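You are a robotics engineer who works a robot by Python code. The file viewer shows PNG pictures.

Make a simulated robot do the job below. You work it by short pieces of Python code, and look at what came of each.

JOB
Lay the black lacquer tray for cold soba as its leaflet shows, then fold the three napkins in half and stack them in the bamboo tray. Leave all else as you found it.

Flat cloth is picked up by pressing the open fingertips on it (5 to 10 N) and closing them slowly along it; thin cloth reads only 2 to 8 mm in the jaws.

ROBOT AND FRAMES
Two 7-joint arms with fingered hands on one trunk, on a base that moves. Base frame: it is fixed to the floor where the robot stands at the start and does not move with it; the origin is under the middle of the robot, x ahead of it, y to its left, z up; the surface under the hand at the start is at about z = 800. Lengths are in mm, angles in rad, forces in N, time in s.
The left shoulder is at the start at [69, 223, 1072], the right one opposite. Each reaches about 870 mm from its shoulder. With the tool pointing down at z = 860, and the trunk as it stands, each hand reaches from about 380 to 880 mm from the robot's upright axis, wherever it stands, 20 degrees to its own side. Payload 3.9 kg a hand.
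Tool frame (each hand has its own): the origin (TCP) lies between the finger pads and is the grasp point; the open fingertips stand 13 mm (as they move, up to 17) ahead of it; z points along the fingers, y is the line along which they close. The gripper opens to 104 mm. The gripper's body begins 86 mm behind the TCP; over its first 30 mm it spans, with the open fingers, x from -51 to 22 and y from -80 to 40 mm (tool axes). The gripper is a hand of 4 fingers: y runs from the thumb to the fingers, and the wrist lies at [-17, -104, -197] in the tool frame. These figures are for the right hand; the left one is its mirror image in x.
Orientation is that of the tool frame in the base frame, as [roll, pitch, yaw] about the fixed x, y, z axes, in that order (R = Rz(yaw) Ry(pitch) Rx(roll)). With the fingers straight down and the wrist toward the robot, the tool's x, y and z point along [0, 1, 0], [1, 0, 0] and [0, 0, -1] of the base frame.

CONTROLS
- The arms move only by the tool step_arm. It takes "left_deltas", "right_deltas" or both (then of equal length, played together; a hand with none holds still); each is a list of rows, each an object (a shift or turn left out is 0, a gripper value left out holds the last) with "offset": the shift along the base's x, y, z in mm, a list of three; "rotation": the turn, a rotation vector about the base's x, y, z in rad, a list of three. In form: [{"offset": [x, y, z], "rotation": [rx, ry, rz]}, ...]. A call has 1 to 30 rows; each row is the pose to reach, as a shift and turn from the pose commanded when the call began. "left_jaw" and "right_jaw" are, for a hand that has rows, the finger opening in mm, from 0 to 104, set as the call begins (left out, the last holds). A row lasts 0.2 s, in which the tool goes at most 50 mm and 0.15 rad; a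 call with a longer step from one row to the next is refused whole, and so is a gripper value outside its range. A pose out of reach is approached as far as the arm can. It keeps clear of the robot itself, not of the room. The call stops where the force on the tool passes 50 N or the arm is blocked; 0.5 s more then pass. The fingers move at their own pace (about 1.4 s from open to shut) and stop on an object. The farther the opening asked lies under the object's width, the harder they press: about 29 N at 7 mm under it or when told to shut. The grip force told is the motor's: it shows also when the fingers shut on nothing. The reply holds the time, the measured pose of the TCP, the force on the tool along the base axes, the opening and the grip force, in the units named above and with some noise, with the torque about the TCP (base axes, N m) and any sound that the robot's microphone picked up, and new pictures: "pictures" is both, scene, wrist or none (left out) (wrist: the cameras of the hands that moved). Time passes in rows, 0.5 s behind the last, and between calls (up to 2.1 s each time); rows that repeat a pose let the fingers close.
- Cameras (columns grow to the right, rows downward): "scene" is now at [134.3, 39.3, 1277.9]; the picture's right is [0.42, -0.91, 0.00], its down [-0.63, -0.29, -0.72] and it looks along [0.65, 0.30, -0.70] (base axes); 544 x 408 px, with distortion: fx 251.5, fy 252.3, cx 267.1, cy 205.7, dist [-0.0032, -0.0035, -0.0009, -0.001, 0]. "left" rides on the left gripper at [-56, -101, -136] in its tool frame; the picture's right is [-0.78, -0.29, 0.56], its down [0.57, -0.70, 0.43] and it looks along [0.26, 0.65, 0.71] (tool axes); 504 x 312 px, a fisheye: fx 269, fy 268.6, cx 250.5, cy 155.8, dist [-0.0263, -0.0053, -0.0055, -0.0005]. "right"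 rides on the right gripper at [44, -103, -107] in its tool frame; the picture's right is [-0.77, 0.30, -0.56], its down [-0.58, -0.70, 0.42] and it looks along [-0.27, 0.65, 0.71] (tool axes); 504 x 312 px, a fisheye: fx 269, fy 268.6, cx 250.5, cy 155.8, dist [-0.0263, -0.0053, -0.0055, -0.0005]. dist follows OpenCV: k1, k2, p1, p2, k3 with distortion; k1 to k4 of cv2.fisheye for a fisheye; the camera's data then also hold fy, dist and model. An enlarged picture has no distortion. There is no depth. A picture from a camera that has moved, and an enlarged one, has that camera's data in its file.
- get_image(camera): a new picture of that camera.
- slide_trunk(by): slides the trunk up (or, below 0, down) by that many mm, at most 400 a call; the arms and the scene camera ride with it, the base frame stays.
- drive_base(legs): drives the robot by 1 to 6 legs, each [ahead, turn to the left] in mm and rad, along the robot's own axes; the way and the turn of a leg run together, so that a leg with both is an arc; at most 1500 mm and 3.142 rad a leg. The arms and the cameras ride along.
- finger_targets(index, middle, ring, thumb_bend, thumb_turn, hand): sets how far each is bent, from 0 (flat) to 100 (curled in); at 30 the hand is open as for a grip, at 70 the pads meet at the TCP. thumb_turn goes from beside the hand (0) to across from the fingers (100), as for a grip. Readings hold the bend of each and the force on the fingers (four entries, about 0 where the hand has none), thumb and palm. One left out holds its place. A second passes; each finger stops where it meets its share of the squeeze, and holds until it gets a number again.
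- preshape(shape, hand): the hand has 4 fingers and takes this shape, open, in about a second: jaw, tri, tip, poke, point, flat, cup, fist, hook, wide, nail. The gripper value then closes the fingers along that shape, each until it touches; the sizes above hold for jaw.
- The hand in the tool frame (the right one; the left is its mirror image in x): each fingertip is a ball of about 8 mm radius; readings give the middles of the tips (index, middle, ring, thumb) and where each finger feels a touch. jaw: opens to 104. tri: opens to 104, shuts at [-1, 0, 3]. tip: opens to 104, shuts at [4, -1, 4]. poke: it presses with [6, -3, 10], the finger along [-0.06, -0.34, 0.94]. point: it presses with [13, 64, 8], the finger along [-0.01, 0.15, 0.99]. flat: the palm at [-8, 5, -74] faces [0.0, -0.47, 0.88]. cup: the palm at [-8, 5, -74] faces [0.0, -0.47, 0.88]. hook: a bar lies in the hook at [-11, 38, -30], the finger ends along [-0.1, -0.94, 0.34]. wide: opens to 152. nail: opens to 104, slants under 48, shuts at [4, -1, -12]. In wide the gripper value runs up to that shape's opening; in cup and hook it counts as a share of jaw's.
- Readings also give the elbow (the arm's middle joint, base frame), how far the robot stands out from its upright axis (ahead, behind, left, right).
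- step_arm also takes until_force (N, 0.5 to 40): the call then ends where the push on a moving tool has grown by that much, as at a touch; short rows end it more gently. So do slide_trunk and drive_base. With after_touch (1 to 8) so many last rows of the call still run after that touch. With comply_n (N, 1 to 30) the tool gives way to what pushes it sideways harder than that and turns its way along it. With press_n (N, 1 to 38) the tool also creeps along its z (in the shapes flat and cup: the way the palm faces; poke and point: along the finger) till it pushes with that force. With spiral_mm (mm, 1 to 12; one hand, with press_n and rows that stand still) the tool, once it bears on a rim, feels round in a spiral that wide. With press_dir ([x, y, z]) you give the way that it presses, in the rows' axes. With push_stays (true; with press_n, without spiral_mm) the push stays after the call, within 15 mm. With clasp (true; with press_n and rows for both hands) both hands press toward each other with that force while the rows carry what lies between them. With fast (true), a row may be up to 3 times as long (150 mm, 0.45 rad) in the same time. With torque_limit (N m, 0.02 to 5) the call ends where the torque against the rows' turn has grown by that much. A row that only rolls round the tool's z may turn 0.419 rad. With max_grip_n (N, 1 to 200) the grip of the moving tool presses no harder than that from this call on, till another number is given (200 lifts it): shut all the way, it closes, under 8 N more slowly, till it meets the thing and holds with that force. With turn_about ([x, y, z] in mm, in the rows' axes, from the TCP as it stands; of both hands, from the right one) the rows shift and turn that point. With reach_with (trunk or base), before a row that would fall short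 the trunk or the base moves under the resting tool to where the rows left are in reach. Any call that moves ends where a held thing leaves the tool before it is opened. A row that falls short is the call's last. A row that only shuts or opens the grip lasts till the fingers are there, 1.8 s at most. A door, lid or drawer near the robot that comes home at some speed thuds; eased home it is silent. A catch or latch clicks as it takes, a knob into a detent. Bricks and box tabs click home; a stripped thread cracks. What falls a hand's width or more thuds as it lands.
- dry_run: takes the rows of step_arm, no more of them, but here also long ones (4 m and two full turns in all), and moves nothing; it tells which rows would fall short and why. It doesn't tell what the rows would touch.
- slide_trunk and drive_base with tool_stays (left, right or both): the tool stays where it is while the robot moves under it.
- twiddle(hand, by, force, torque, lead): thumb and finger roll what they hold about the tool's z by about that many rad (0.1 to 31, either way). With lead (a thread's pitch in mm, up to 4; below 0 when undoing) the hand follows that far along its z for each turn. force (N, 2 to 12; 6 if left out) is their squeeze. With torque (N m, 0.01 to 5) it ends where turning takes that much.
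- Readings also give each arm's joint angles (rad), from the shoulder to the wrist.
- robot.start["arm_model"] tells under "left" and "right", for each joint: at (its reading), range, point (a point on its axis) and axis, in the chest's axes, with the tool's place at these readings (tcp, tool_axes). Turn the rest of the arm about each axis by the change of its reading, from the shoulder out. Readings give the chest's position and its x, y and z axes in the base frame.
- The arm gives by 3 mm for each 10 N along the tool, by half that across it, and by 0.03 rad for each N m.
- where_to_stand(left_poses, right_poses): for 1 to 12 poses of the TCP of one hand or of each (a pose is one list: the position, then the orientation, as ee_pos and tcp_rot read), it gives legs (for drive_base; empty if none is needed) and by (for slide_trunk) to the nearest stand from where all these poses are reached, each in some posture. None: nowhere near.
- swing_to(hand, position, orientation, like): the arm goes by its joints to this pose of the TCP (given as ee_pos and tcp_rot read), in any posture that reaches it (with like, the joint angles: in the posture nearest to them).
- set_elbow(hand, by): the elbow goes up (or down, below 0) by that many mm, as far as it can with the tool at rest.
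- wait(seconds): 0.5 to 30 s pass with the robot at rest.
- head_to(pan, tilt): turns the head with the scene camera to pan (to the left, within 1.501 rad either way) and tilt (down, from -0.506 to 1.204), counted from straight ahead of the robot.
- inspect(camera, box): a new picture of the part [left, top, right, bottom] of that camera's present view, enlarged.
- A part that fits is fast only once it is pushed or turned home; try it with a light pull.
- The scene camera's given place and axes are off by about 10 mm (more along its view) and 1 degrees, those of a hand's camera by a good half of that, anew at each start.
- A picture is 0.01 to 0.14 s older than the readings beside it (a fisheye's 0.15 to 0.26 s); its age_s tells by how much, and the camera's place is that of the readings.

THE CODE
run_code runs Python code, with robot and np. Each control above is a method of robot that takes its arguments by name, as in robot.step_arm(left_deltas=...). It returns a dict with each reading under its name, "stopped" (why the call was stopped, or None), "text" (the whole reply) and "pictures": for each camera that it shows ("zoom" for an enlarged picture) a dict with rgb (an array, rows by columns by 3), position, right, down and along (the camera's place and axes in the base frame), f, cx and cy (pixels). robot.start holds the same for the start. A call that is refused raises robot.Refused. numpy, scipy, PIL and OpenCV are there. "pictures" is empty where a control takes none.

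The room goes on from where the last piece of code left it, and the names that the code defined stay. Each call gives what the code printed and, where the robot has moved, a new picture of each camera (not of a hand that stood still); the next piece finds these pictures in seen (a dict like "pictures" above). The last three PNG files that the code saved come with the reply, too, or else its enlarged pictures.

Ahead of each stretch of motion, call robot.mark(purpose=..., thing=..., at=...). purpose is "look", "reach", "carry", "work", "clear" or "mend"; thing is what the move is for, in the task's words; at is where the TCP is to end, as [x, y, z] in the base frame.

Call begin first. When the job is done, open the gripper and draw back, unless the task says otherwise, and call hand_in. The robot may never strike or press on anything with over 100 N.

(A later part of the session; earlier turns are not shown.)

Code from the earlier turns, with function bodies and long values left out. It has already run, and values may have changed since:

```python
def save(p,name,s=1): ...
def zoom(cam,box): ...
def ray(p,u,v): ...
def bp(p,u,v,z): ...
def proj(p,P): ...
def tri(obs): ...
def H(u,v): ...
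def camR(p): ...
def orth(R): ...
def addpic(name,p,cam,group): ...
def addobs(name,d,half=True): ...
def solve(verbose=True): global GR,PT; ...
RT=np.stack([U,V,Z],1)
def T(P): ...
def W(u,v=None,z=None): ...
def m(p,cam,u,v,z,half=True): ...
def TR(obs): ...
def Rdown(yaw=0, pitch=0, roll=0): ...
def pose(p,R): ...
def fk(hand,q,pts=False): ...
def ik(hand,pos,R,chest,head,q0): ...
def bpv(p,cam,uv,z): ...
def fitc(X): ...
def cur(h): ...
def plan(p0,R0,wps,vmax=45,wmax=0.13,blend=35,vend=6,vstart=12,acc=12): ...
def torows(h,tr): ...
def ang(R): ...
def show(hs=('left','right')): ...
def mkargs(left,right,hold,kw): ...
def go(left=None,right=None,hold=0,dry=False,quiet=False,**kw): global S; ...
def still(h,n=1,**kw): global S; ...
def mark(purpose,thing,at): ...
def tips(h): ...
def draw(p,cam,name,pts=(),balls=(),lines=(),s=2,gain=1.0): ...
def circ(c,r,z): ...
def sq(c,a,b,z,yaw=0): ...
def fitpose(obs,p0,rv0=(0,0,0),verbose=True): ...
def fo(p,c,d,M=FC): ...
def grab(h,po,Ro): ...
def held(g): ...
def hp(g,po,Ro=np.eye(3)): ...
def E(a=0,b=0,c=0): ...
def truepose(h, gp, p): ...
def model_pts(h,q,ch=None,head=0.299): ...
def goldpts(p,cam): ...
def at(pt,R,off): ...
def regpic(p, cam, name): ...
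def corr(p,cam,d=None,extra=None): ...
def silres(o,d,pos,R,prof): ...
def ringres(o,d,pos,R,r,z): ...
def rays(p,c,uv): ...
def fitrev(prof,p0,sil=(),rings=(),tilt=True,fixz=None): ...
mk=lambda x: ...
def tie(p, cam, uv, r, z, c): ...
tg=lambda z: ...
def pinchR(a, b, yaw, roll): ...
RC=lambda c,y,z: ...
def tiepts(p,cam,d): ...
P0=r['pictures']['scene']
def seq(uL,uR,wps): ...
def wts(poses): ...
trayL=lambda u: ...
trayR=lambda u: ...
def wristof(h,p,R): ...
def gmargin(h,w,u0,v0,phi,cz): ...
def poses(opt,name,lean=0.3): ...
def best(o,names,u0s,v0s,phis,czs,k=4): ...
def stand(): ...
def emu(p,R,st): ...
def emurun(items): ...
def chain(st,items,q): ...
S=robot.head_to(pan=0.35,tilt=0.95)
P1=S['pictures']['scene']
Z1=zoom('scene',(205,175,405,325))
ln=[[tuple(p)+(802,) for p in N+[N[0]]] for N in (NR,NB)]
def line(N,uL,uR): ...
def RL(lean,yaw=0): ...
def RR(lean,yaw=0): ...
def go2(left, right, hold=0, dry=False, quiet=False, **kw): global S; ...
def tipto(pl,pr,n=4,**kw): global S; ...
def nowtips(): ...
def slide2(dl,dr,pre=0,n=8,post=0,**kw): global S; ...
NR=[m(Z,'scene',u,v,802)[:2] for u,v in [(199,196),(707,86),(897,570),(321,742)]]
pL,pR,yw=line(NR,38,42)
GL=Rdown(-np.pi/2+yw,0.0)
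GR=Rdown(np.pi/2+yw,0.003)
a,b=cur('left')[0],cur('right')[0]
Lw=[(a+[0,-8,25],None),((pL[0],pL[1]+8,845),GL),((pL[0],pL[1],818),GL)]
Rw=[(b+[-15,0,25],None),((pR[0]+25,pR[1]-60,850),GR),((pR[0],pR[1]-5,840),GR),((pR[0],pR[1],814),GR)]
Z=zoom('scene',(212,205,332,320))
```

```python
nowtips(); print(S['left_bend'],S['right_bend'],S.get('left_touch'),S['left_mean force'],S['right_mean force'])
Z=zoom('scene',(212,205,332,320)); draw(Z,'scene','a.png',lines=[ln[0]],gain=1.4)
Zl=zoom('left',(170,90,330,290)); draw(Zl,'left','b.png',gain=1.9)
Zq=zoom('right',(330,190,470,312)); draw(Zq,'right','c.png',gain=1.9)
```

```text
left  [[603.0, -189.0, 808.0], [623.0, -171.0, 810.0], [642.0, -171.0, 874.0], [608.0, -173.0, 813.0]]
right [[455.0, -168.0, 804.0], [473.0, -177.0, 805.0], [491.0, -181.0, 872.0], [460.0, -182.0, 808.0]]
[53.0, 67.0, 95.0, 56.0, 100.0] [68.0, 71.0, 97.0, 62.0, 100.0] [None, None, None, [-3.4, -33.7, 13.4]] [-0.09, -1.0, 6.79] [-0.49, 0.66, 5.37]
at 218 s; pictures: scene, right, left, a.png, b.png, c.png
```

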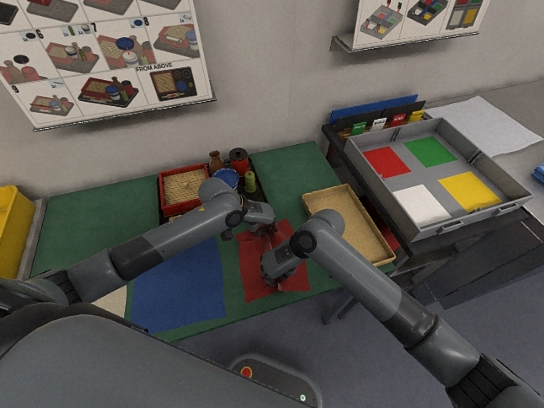

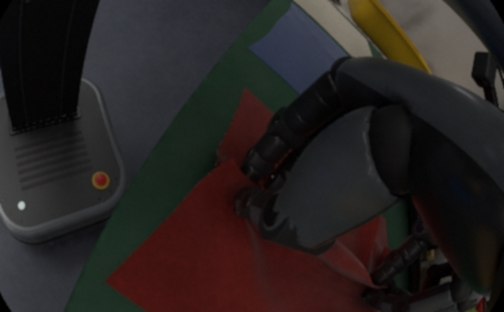

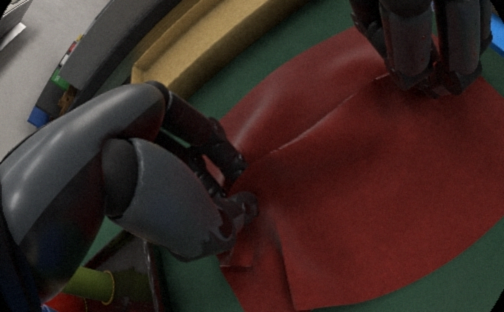

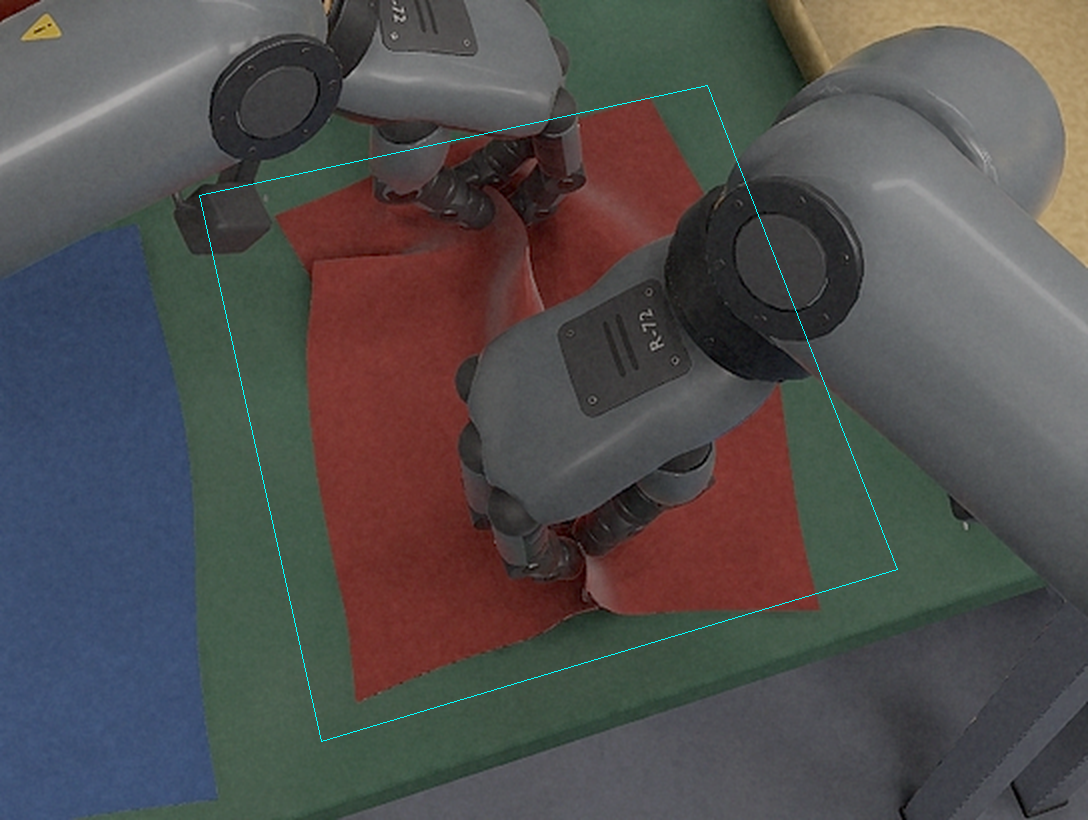

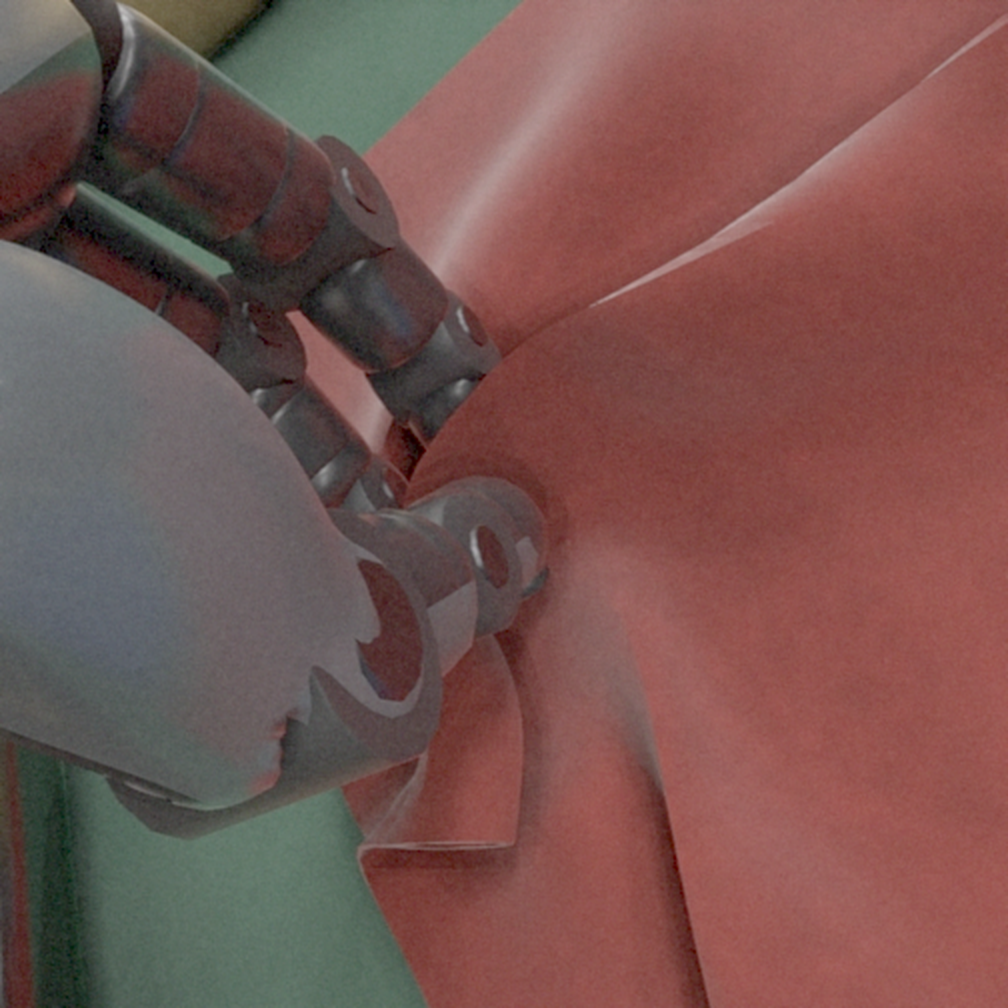

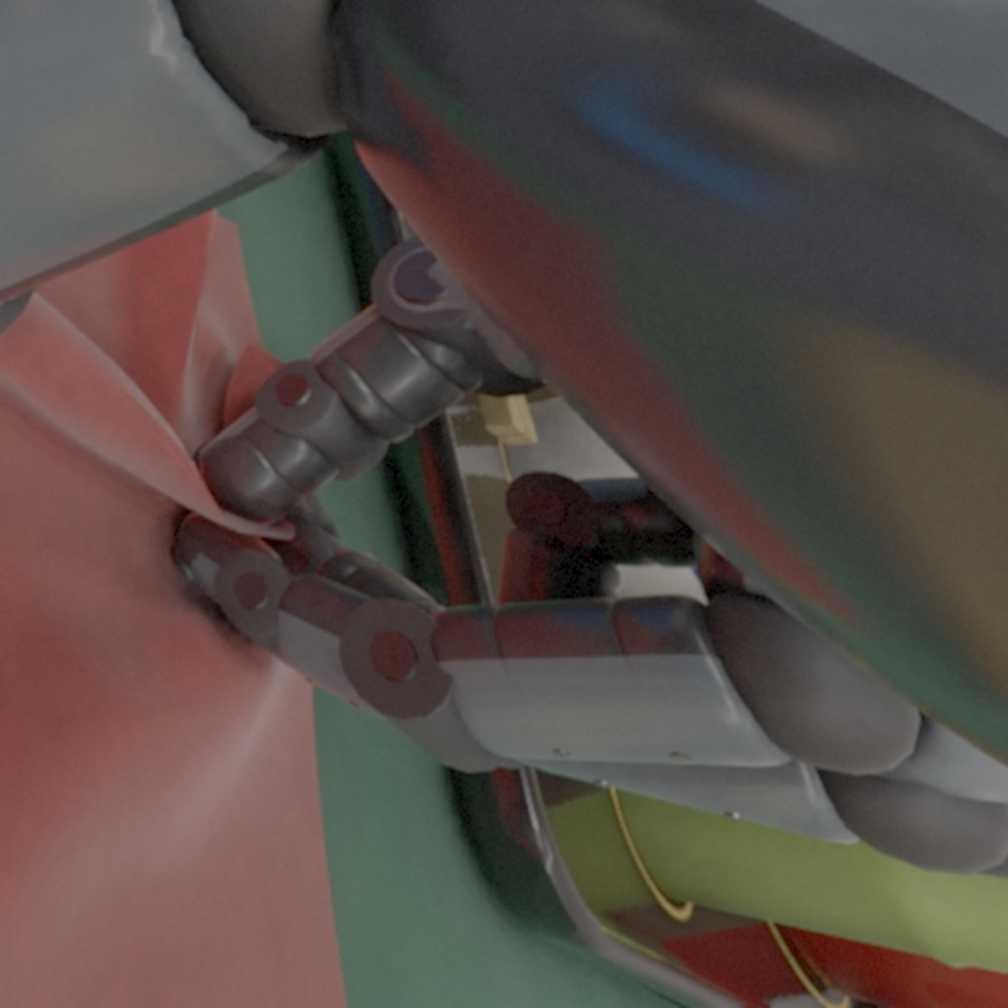

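```python
a,b=cur('left')[0],cur('right')[0]
mark('carry','red napkin',(a[0],a[1],950))
go2([((a[0],a[1],950),None)],[((b[0],b[1],945.5),None)],vmax=25,vstart=5,acc=8,hold=1)
print(tips('left')); print(tips('right'))
Z=zoom('scene',(200,160,350,320)); draw(Z,'scene','a.png',gain=1.4)
```

```text
left [ 611.7 -175.3  946. ] yaw -1.611 z-axis(-0.002,-0.002) F [-1.5 -0.9 -0.6] M [ 0.06  0.03 -0.06] gap 4.6 grip 28.5 ff [0.0, 0.1, 0.0, 0.1, 0.0, 0.0] elbow [ 499.  247. 1078.]
right [ 462.  -174.9  945. ] yaw 1.538 z-axis(0.002,0.004) F [ 1.8 -0.4  0. ] M [ 0.07 -0.01  0.  ] gap 0.0 grip 29.2 ff [0.0, 0.0, 0.0, 0.1, 0.0, 0.0] elbow [ 155. -401. 1053.]
["left joints allow a turn about the tool's z of: [2.967, -1.222]", "right joints allow a turn about the tool's z of: [2.443, -1.571]"]
[[ 603.6 -189.4  942.9]
 [ 622.5 -169.8  945.7]
 [ 642.3 -171.5 1009.6]
 [ 607.7 -173.5  948.1]]
[[ 454.4 -167.6  939.1]
 [ 473.4 -176.4  942.2]
 [ 491.6 -180.3 1008.6]
 [ 460.1 -180.7  944.5]]
at 221 s; pictures: scene, right, left, a.png
```

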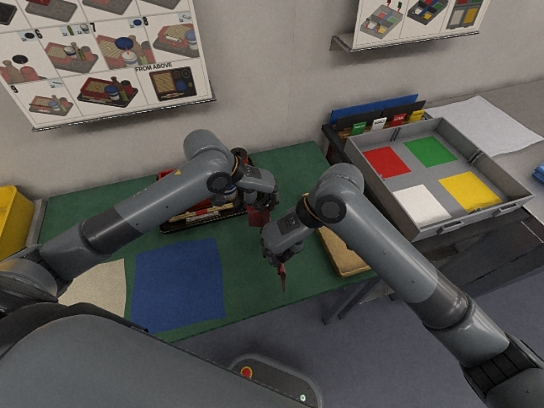

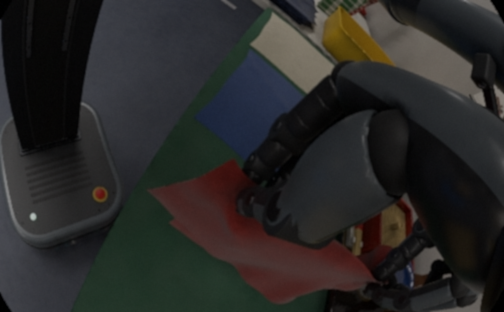

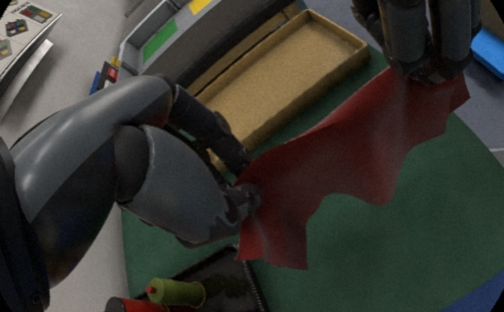

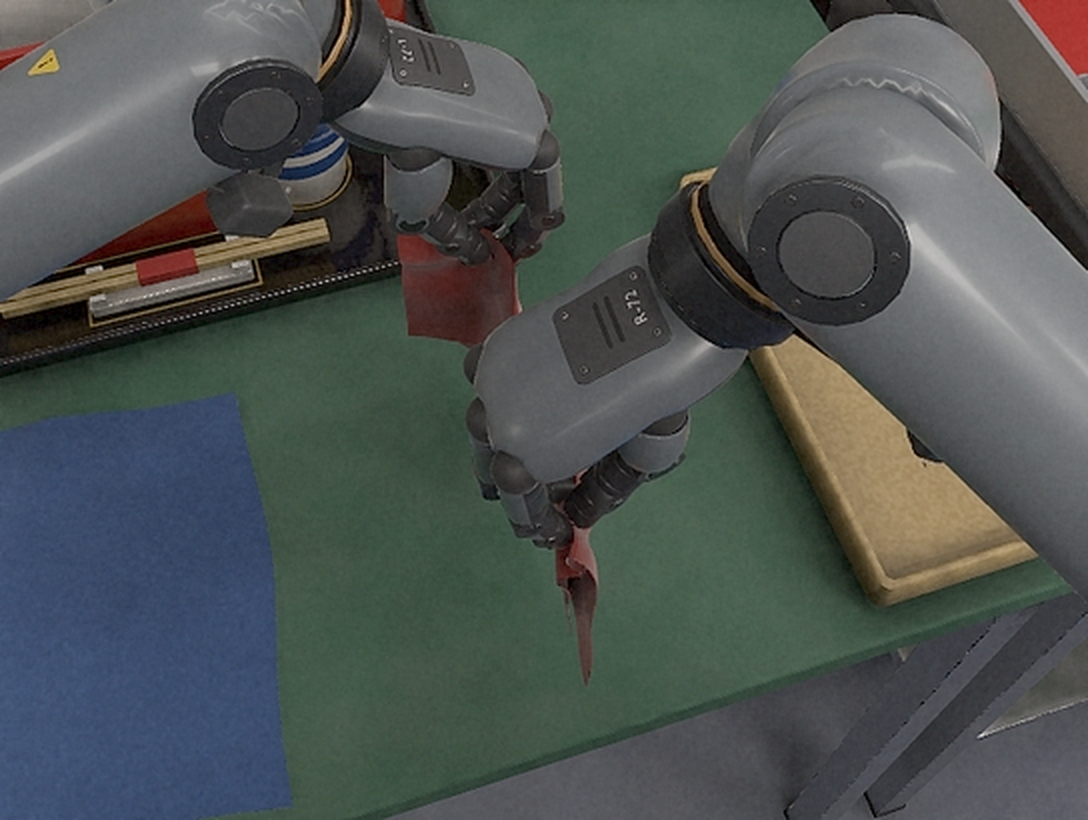

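```python
Zl=zoom('left',(200,40,490,290)); draw(Zl,'left','b.png',gain=1.9)
Zq=zoom('right',(130,130,400,312)); draw(Zq,'right','c.png',gain=1.9)
Z=zoom('scene',(245,185,305,300)); draw(Z,'scene','a.png',gain=1.6)
```

```text
at 221 s; pictures: b.png, c.png, a.png
```

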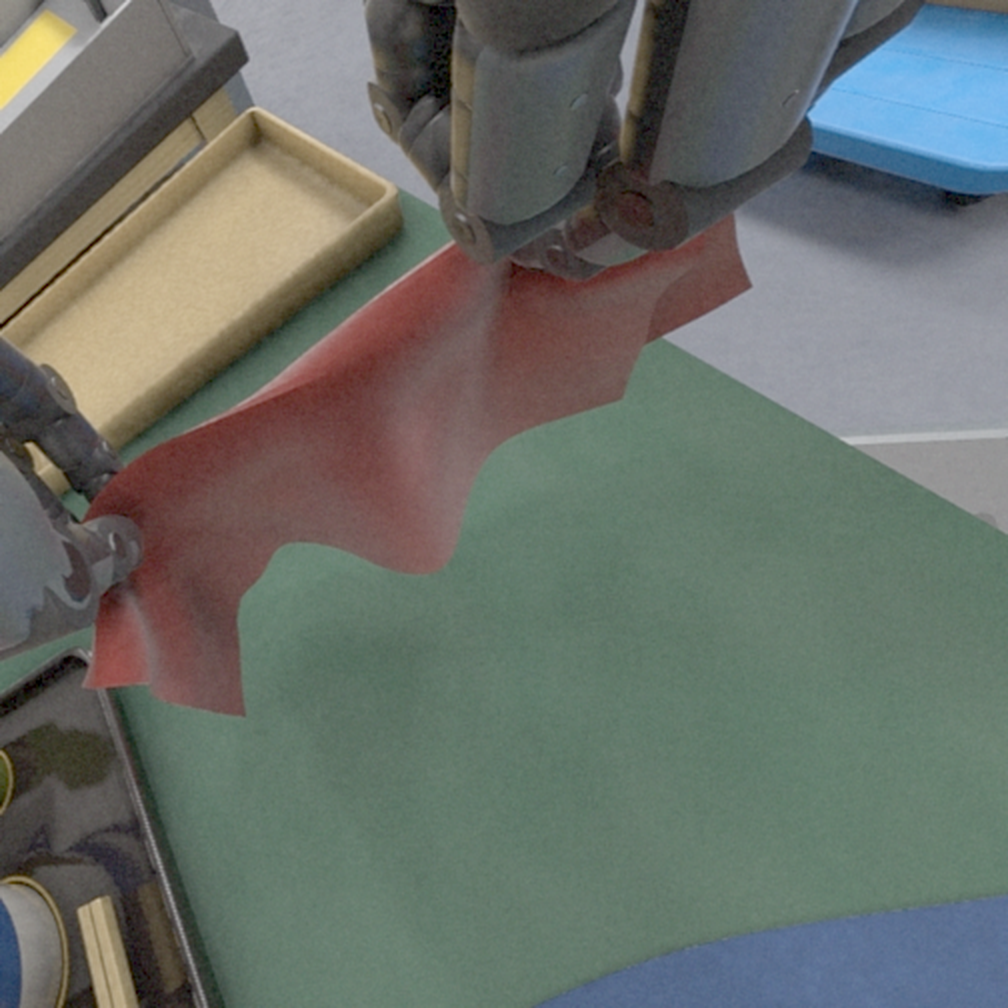

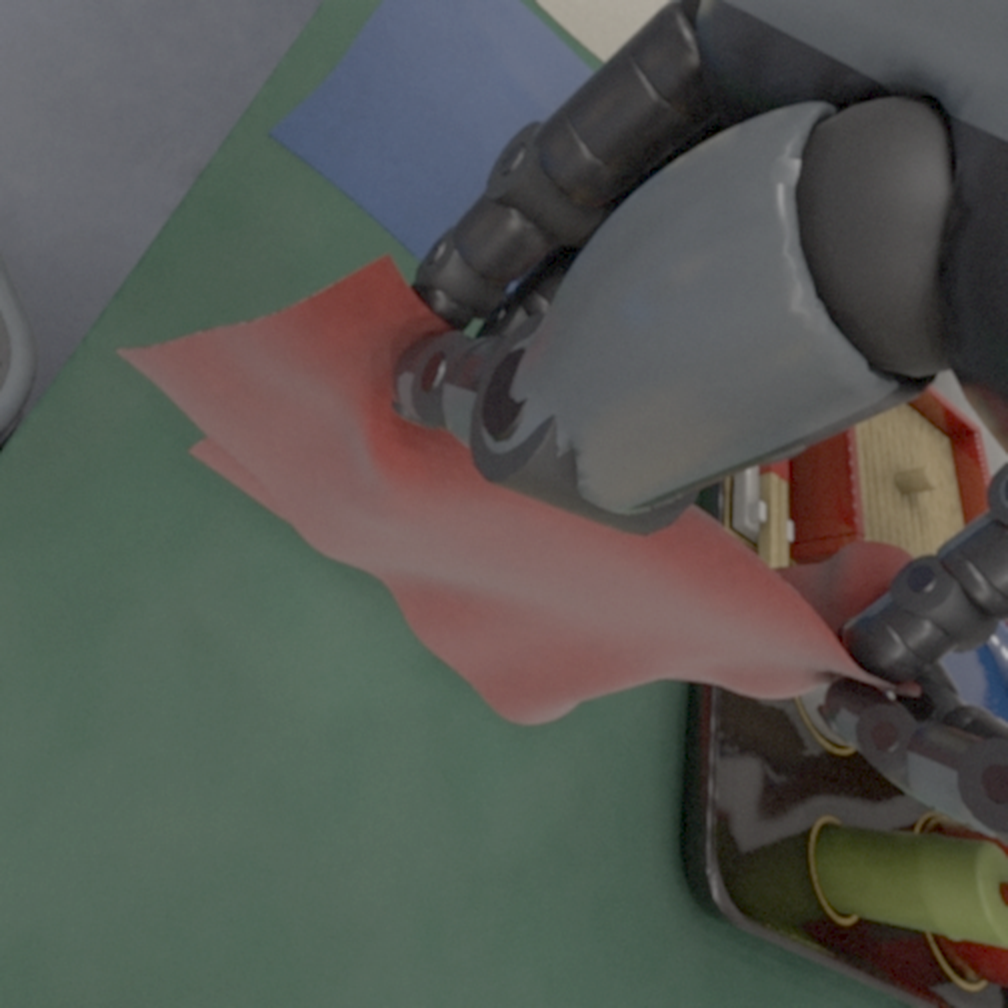

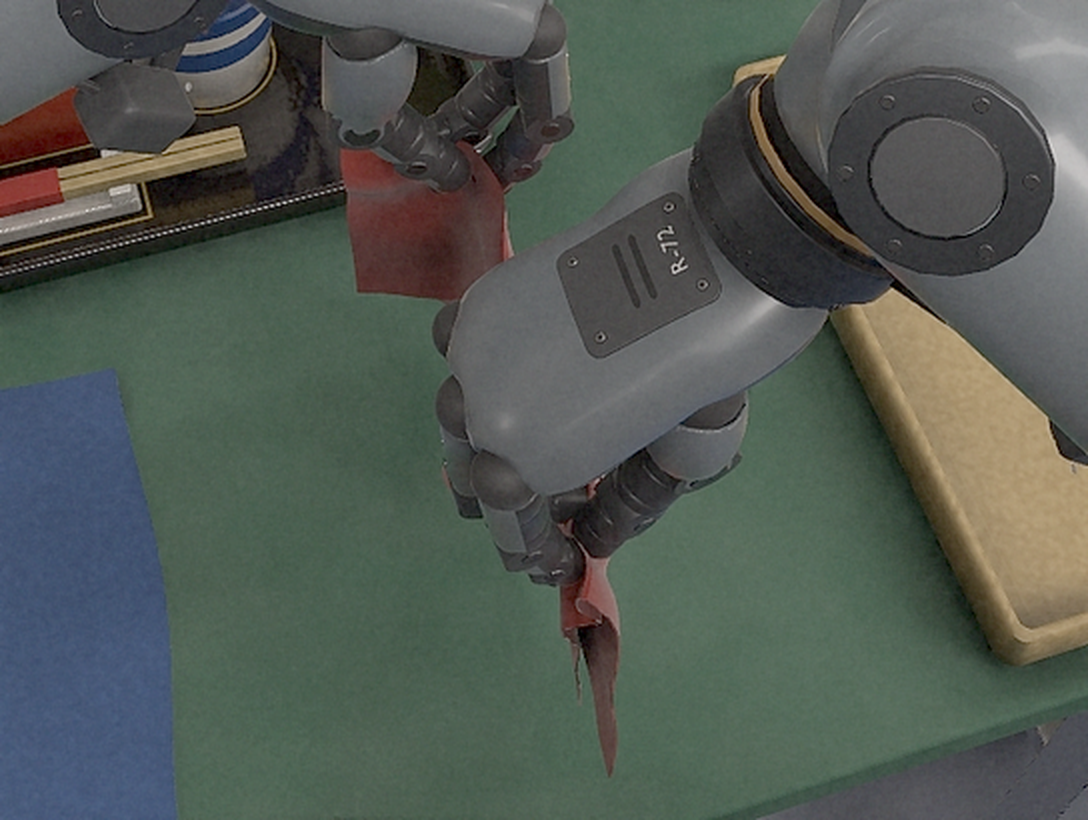

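```python
print('near, right half',TR([(Zl,'left',751,287),(Zq,'right',117,351),(Z,'scene',610,775)]))
print('near, left half',TR([(Zl,'left',622,400),(Zq,'right',191,452),(Z,'scene',580,697)]))
print('far, left half',TR([(Zl,'left',244,716),(Z,'scene',357,291)]))
print('near fold end',TR([(Zq,'right',388,257),(Z,'scene',565,625)]))
print('far flap',TR([(Zl,'left',85,687),(Z,'scene',341,150)]))
```

```text
near, right half (array([ 408.7, -169.7,  858.4]), [1.7, 2.1, 2.4])
near, left half (array([ 445.5, -172.9,  828.2]), [2.3, 2.5, 3.3])
far, left half (array([ 627.4, -138.8,  848.6]), [0.6, 0.6])
near fold end (array([ 438.2, -159.5,  941.4]), [2.1, 2.1])
far flap (array([ 632.4, -140.4,  942.7]), [1.5, 1.5])
at 221 s; pictures: none, as the robot has not moved
```

```python
print(S['left_bend'],S['right_bend'],S['left_fingertips'],S['right_fingertips'])
mark('mend','red napkin',cur('left')[0])
S=robot.finger_targets(middle=58,hand='left'); show(); print(S['left_bend'],S['left_fingertips'])
Zl=zoom('left',(200,40,490,290)); draw(Zl,'left','b.png',gain=1.9)
Z=zoom('scene',(245,185,305,300)); draw(Z,'scene','a.png',gain=1.6)
```

```text
[66.0, 74.0, 100.0, 68.0, 100.0] [69.0, 72.0, 100.0, 68.0, 100.0] [[-7.5, 14.4, 3.1], [10.6, -6.0, 0.3], [30.3, -4.9, -63.7], [-4.1, -1.7, -2.1]] [[7.9, 7.0, 5.9], [-11.4, -1.2, 2.8], [-29.9, -4.2, -63.6], [1.7, -5.9, 0.5]]
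left [ 611.7 -175.4  945.9] yaw -1.611 z-axis(-0.002,-0.001) F [-0.6 -0.6 -0.5] M [ 0.05  0.07 -0.05] gap 0.0 grip 0.0 ff [0.0, 0.1, 0.0, 0.0, 0.0, 0.1] elbow [ 500.  247. 1078.]
right [ 461.8 -174.8  944.7] yaw 1.538 z-axis(0.002,0.004) F [ 1.1 -0.3  0. ] M [0.05 0.   0.  ] gap 0.0 grip 29.5 ff [0.1, 0.0, 0.0, 0.1, 0.1, 0.1] elbow [ 155. -401. 1053.]
[64.0, 61.0, 100.0, 72.0, 100.0] [[-8.1, 15.7, 4.0], [11.0, 19.8, 2.8], [30.3, -4.9, -63.7], [-1.1, 6.4, -4.0]]
at 224 s; pictures: scene, left, b.png, a.png
```

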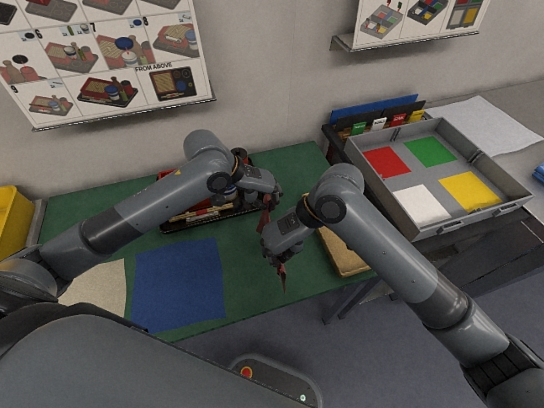

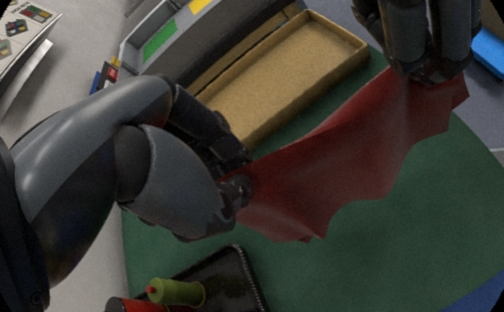

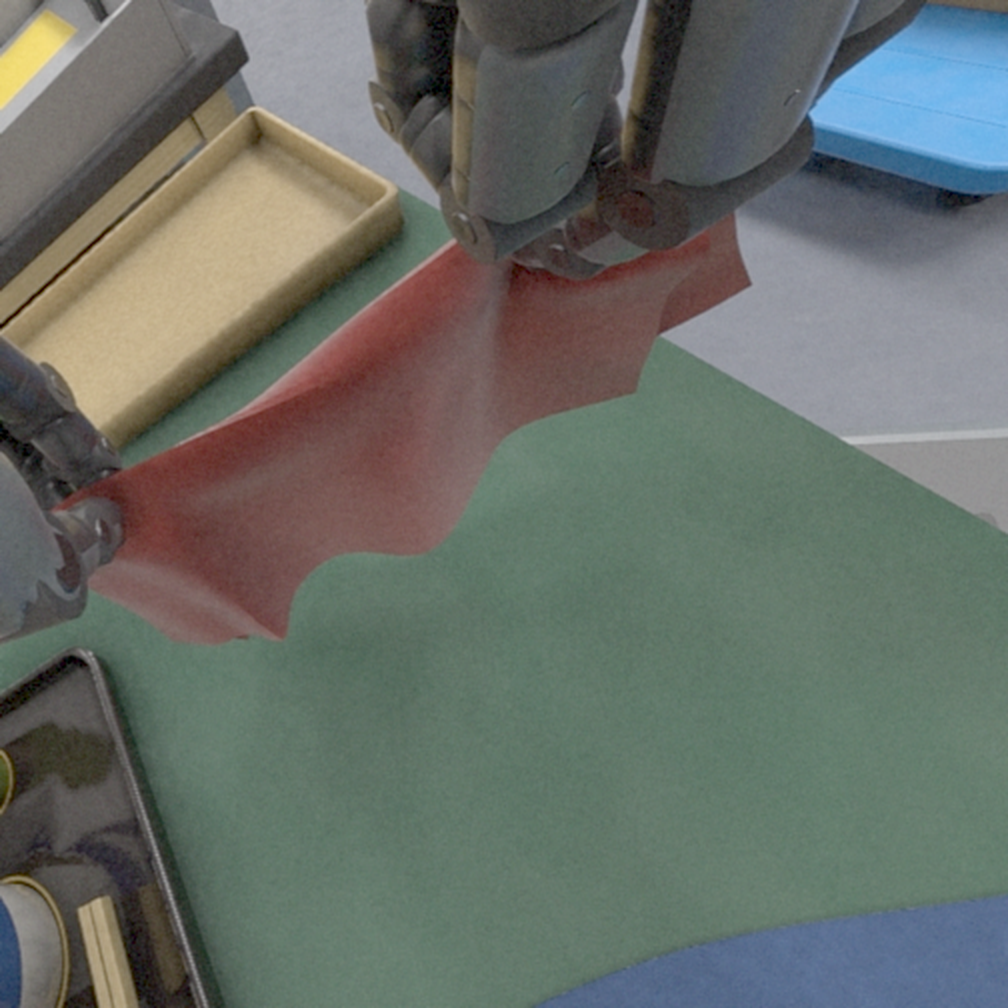

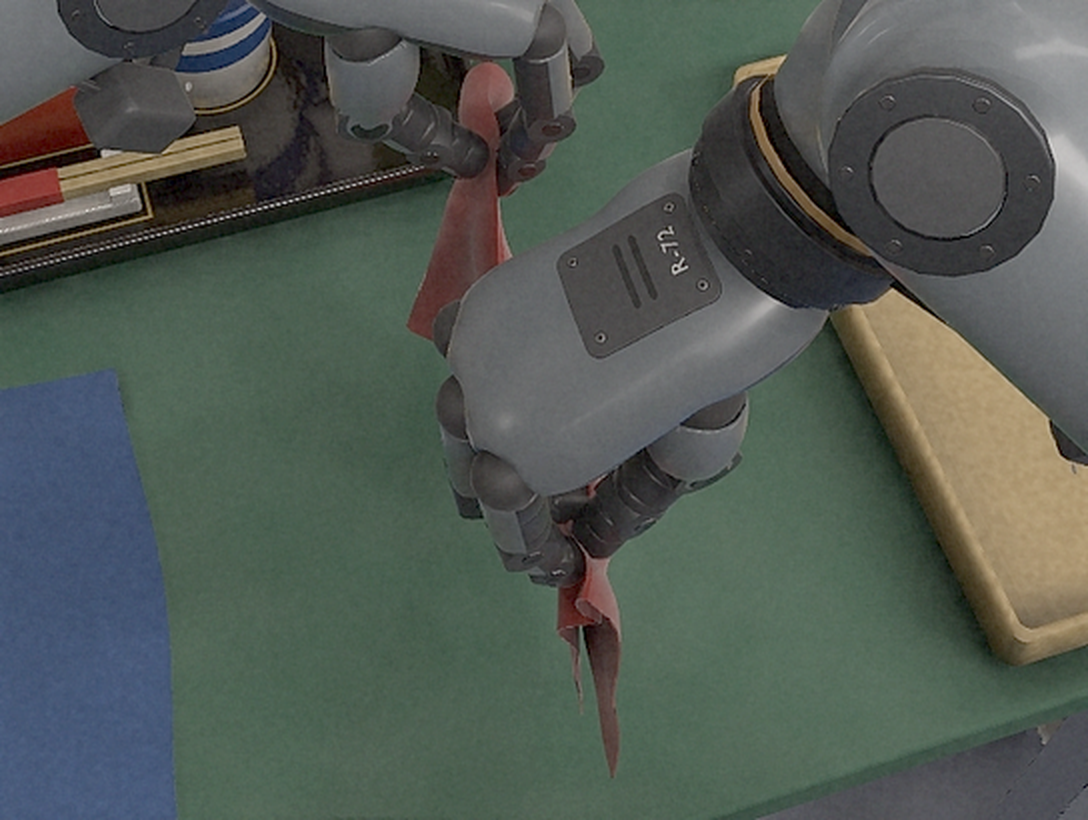

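```python
Zq=zoom('right',(130,130,400,312)); draw(Zq,'right','c.png',gain=1.9)
print('near, right half',TR([(Zl,'left',750,285),(Z,'scene',613,778)]))
print('near, left half',TR([(Zl,'left',637,391),(Z,'scene',582,712)]))
print('far, left half?',TR([(Zl,'left',285,640),(Z,'scene',408,326)]))
Zb2=zoom('scene',(300,110,480,290)); save(Zb2,'b.png',2)
print('bin corner',TR([(P1,'scene',836,463),(P0,'scene',1005,470)]) if False else m(P1,'scene',836,463,935), m(P1,'scene',692,278,935))
```

```text
near, right half (array([ 409.1, -169.1,  860.6]), [1.0, 1.0])
near, left half (array([ 441.5, -170.3,  833.3]), [1.4, 1.4])
far, left half? (array([ 595.8, -151.1,  864. ]), [1.8, 1.8])
bin corner [ 433.2 -524.6  935. ] [ 800.3 -521.2  935. ]
at 224 s; pictures: c.png, b.png
```

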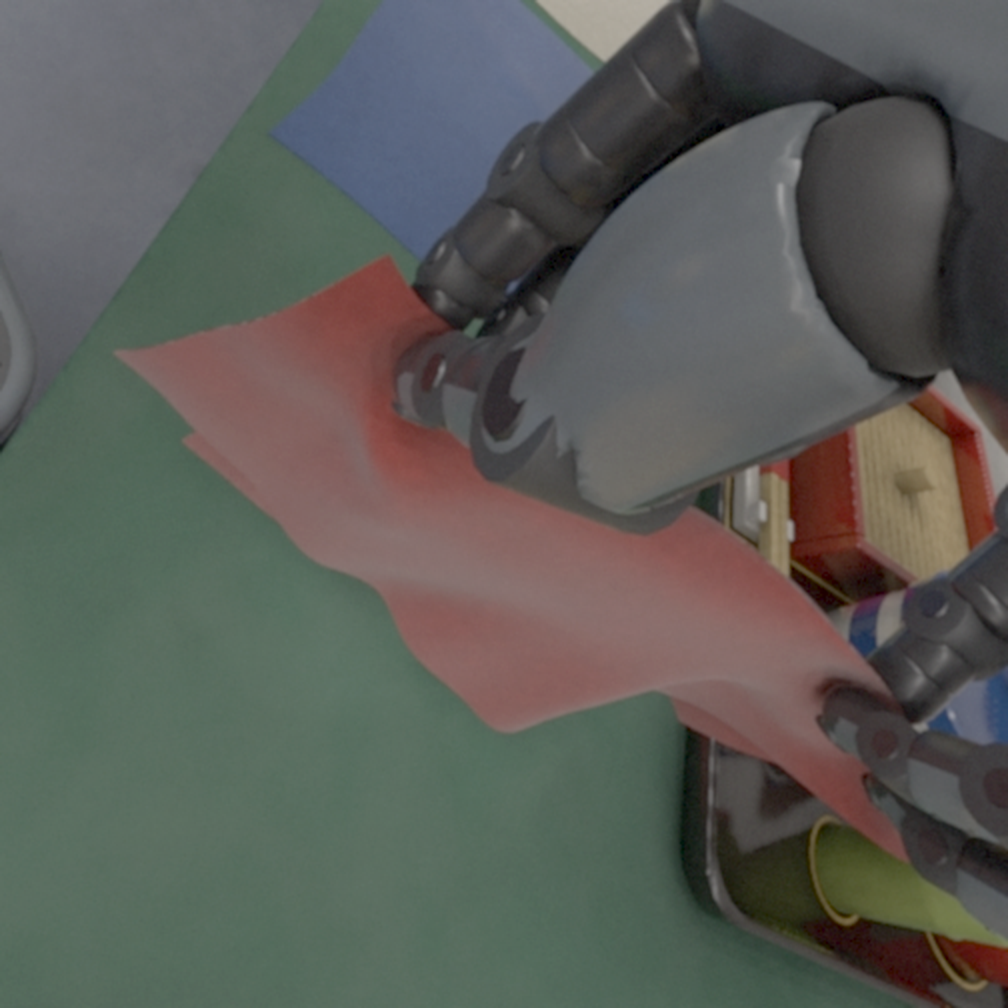

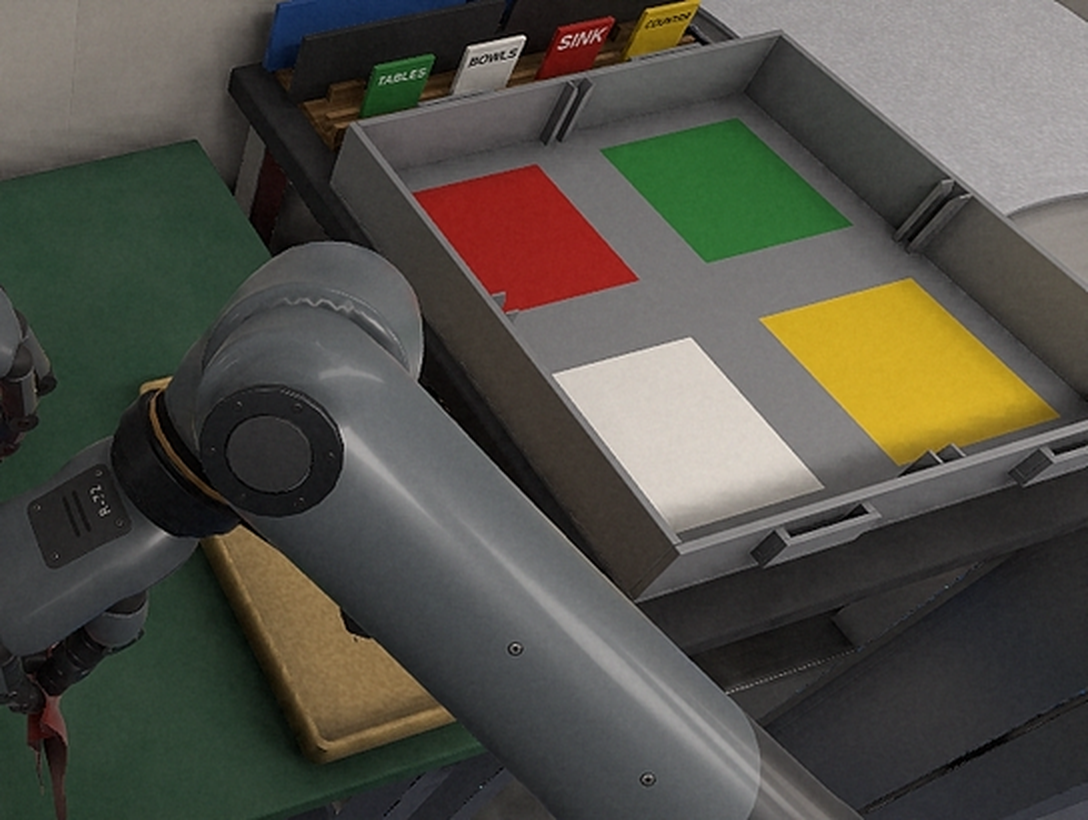

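```python
Zk=zoom('left',(100,0,330,140)); draw(Zk,'left','a.png',gain=1.6)
```

```text
at 224 s; pictures: a.png
```

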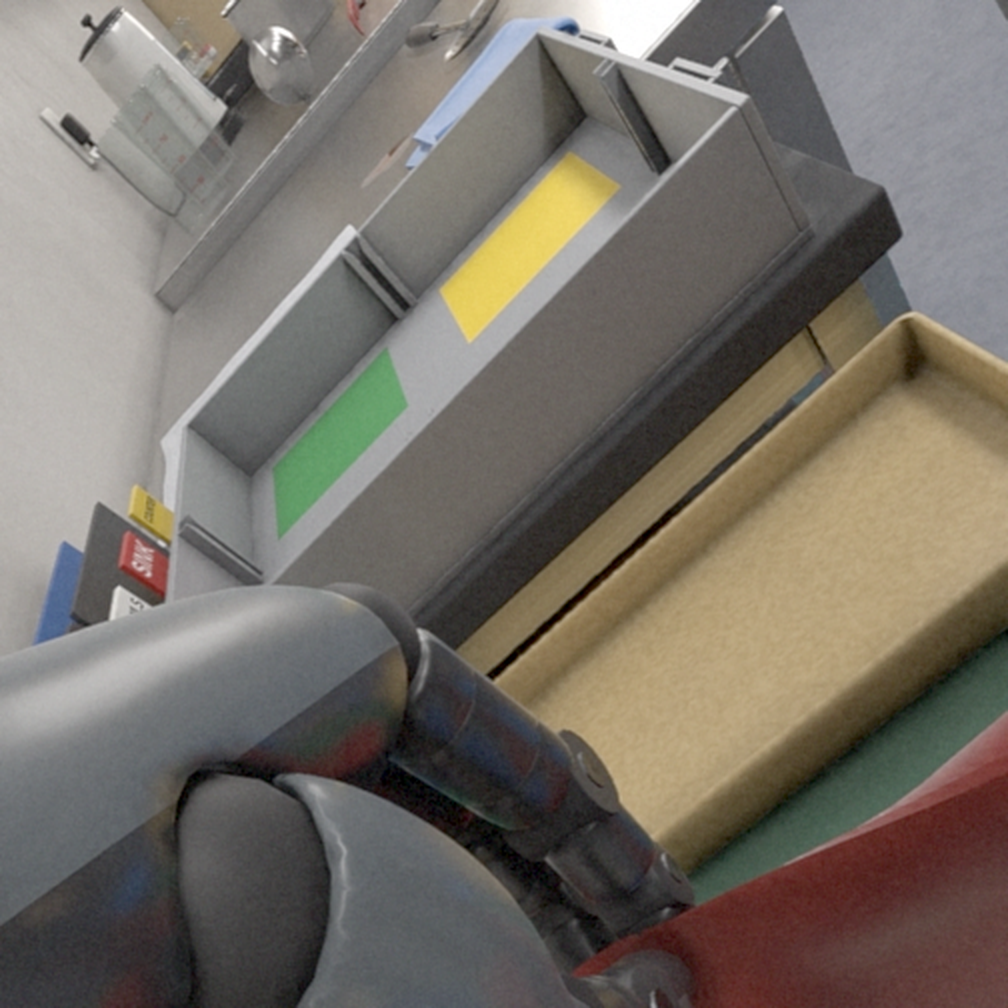

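```python
print('box top corner',TR([(Zk,'left',749,97),(Zb2,'scene',679,552)]))
print('box foot corner',TR([(Zk,'left',812,235),(Zb2,'scene',638,601)]))
print('cart corner',TR([(Zk,'left',884,188),(P1,'scene',818,515)]))
print('tray near right rim',TR([(Zk,'left',912,312),(Z1,'scene',1036,448)]))
```

```text
box top corner (array([ 431.9, -532.5,  930.2]), [0.6, 0.6])
box foot corner (array([ 431.7, -539.3,  868.8]), [1.0, 1.0])
cart corner (array([ 400.6, -510. ,  871.2]), [4.3, 4.3])
tray near right rim (array([ 417.7, -501.2,  828.4]), [1.4, 1.4])
at 224 s; pictures: none, as the robot has not moved
```

```python
OL=np.array([-4.6,11,0.]); OR=np.array([1,-0.5,3.])
def pinch(): return [cur(h)[0]+RT.T@cur(h)[1]@o for h,o in (('left',OL),('right',OR))]
print(pinch())
def both(wps,uL,uR,dzR=-4,yaw=-0.008):
    L=[];R=[]
    for v,z,lean in wps:
        a=RL(lean,yaw); b=RR(lean,yaw)
        L.append((at((uL,v+yaw*(uL-558),z),a,OL),a)); R.append((at((uR,v+yaw*(uR-558),z+dzR),b,OR),b))
    return L,R
uL,uR=637,492
a,b=pinch()
L0,R0=both([(-260,962,0.05)],(a[0]+uL)/2,(b[0]+uR)/2+0.5)
L1,R1=both([(-440,962,0.25),(-488,945,0.3)],uL,uR)
L2,R2=both([(-488,928,0.3),(-440,880,0.25),(-387,836,0.17)],uL,uR)
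go2(L0+L1+L2,R0+R1+R2,dry=True)
mark('carry','red napkin',L2[-1][0])
go2(L0+L1,R0+R1,vmax=32,acc=8,vstart=8); print(pinch())
```

```text
[array([ 606.618, -186.226,  945.916]), array([ 460.822, -175.259,  941.696])]
14 rows ['every row is in reach']
left [ 641.8 -478.2  942. ] yaw -1.573 z-axis(-0.003,-0.290) F [-0.5 -0.7 -0.4] M [ 0.03 -0.01 -0.02] gap 0.0 grip 0.1 ff [0.0, 0.1, 0.0, 0.0, 0.1, 0.1] elbow [ 522.    2. 1087.]
right [ 492.7 -486.6  943.5] yaw 1.559 z-axis(-0.003,-0.294) F [ 0.6 -0.1  0.3] M [0.02 0.02 0.01] gap 0.0 grip 29.5 ff [0.1, 0.0, 0.0, 0.0, 0.1, 0.0] elbow [ 163. -472. 1133.]
["left joints allow a turn about the tool's z of: [0.698, -1.222]", "right joints allow a turn about the tool's z of: [3.491, -1.222]"]
[array([ 637.154, -488.721,  945.203]), array([ 491.726, -487.97 ,  940.78 ])]
at 227 s; pictures: scene, right, left
```

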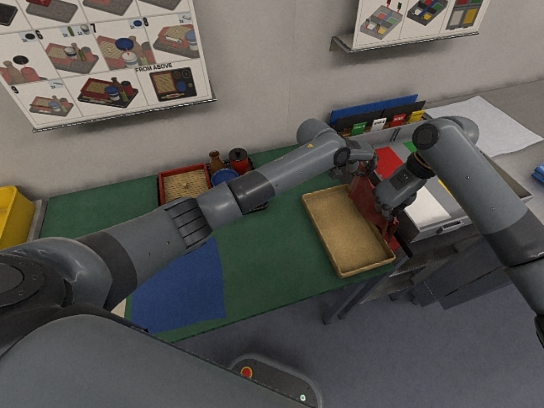

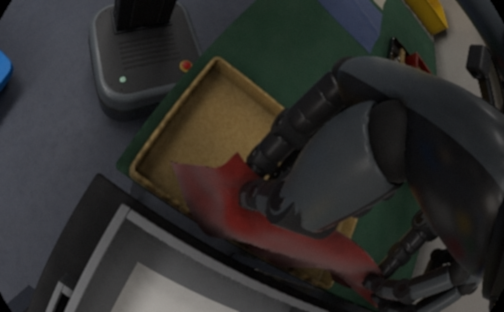

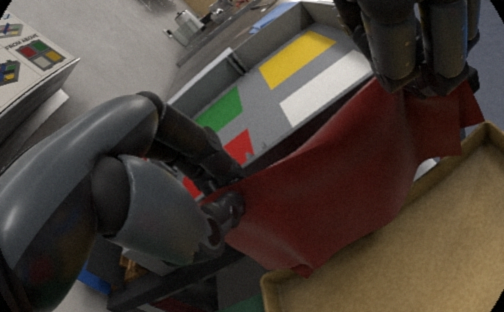

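```python
Z=zoom('scene',(300,140,430,285)); draw(Z,'scene','a.png',gain=1.6)
Zl=zoom('left',(200,40,500,300)); draw(Zl,'left','b.png',gain=1.9)
```

```text
at 228 s; pictures: a.png, b.png
```

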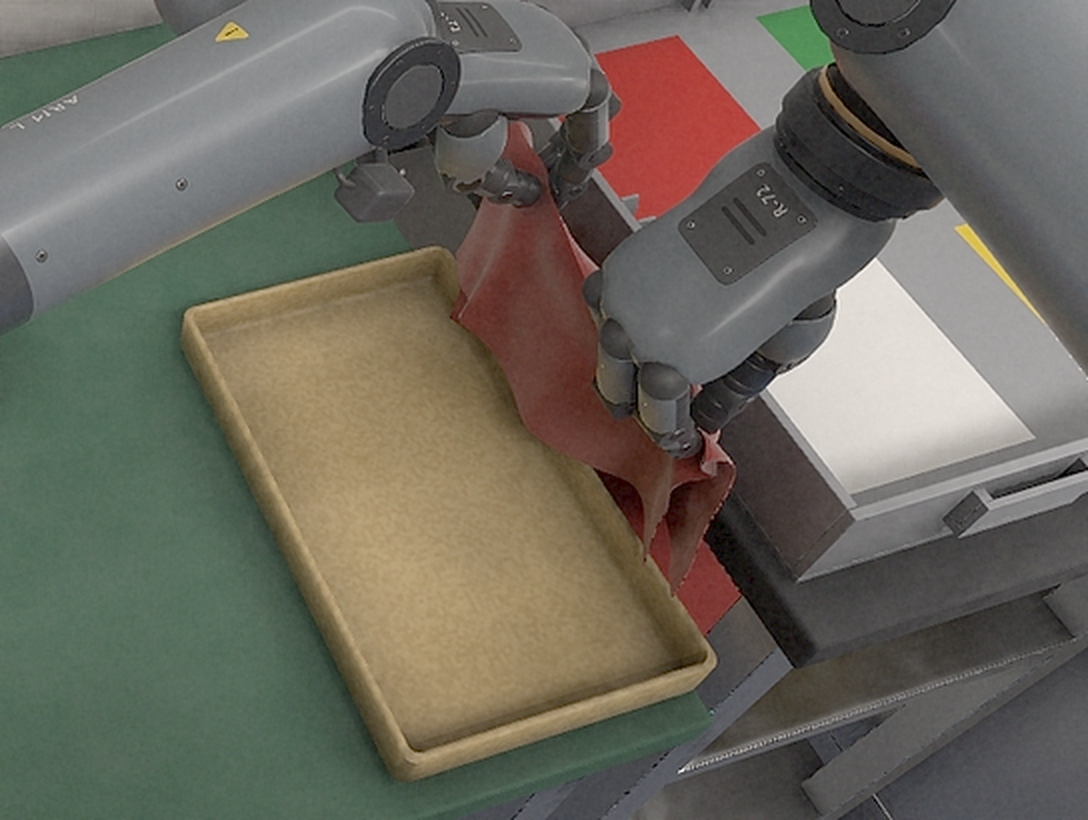

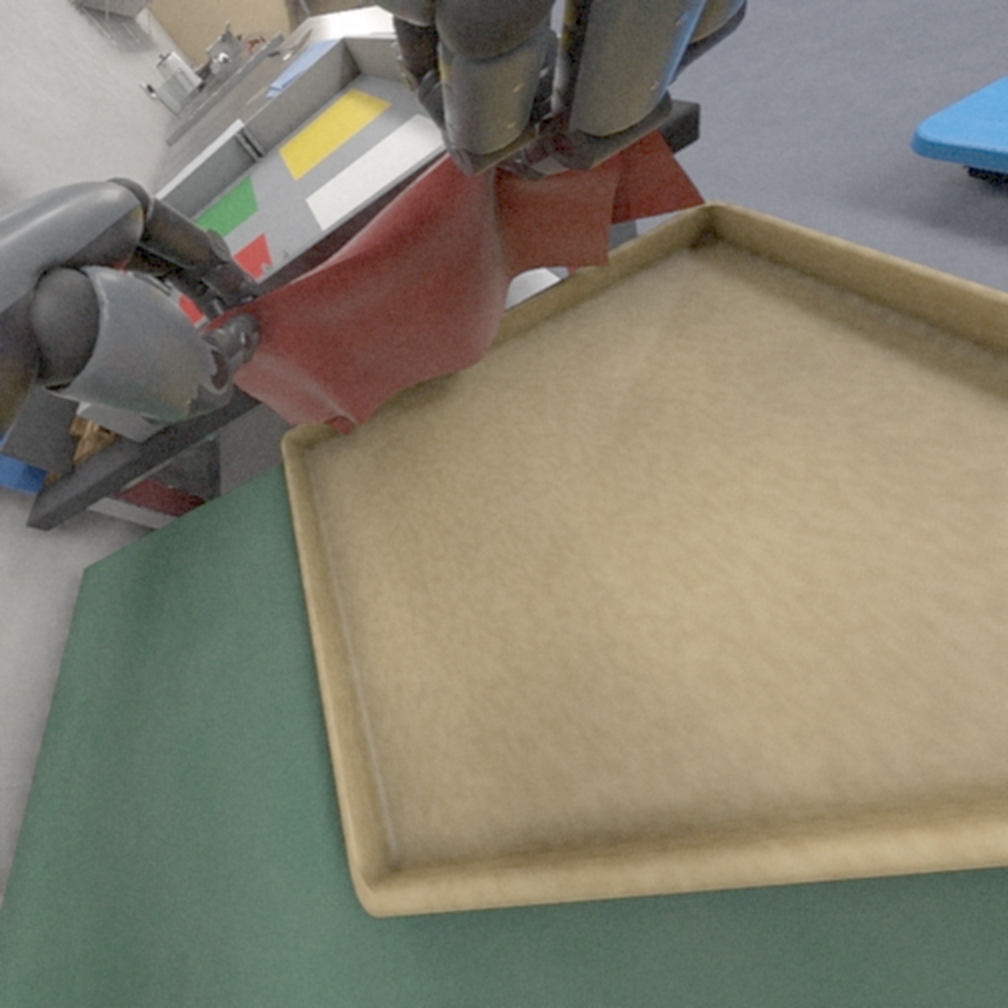

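```python
print(TR([(Z,'scene',674,597),(Zl,'left',705,203)]),TR([(Z,'scene',645,565),(Zl,'left',607,264)]),TR([(Z,'scene',451,318),(Zl,'left',347,433)]),TR([(Z,'scene',530,432),(Zl,'left',478,362)]))
```

```text
(array([ 444.9, -479.5,  862.1]), [0.9, 0.9]) (array([ 475. , -496.4,  831.1]), [0.8, 0.8]) (array([ 656.6, -488.5,  817.7]), [0.5, 0.5]) (array([ 560.9, -477.5,  838.9]), [0.8, 0.8])
at 228 s; pictures: none, as the robot has not moved
```

```python
L2,R2=both([(-484,922,0.3),(-440,877,0.25),(-387,836,0.17)],uL,uR)
go2(L2,R2,vmax=16,acc=6,vstart=6,blend=20); print(pinch())
Z=zoom('scene',(290,160,410,285)); draw(Z,'scene','a.png',gain=1.6)
```

```text
left [ 642.3 -376.2  833.8] yaw -1.581 z-axis(0.000,-0.177) F [-0.3 -0.7 -0.3] M [ 0.05  0.02 -0.05] gap 0.0 grip 0.1 ff [0.0, 0.0, 0.0, 0.0, 0.1, 0.1] elbow [ 509.   76. 1050.]
right [ 493.7 -384.3  834.8] yaw 1.566 z-axis(0.001,-0.172) F [ 0.5 -0.1  0. ] M [ 0.04 -0.01  0.  ] gap 0.0 grip 29.2 ff [0.1, 0.0, 0.0, 0.0, 0.0, 0.0] elbow [ 160. -430. 1080.]
["left joints allow a turn about the tool's z of: [1.047, -1.047]", "right joints allow a turn about the tool's z of: [2.618, -1.222]"]
[array([ 637.553, -386.934,  835.734]), array([ 492.728, -385.304,  831.928])]
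at 230 s; pictures: scene, right, left, a.png
```

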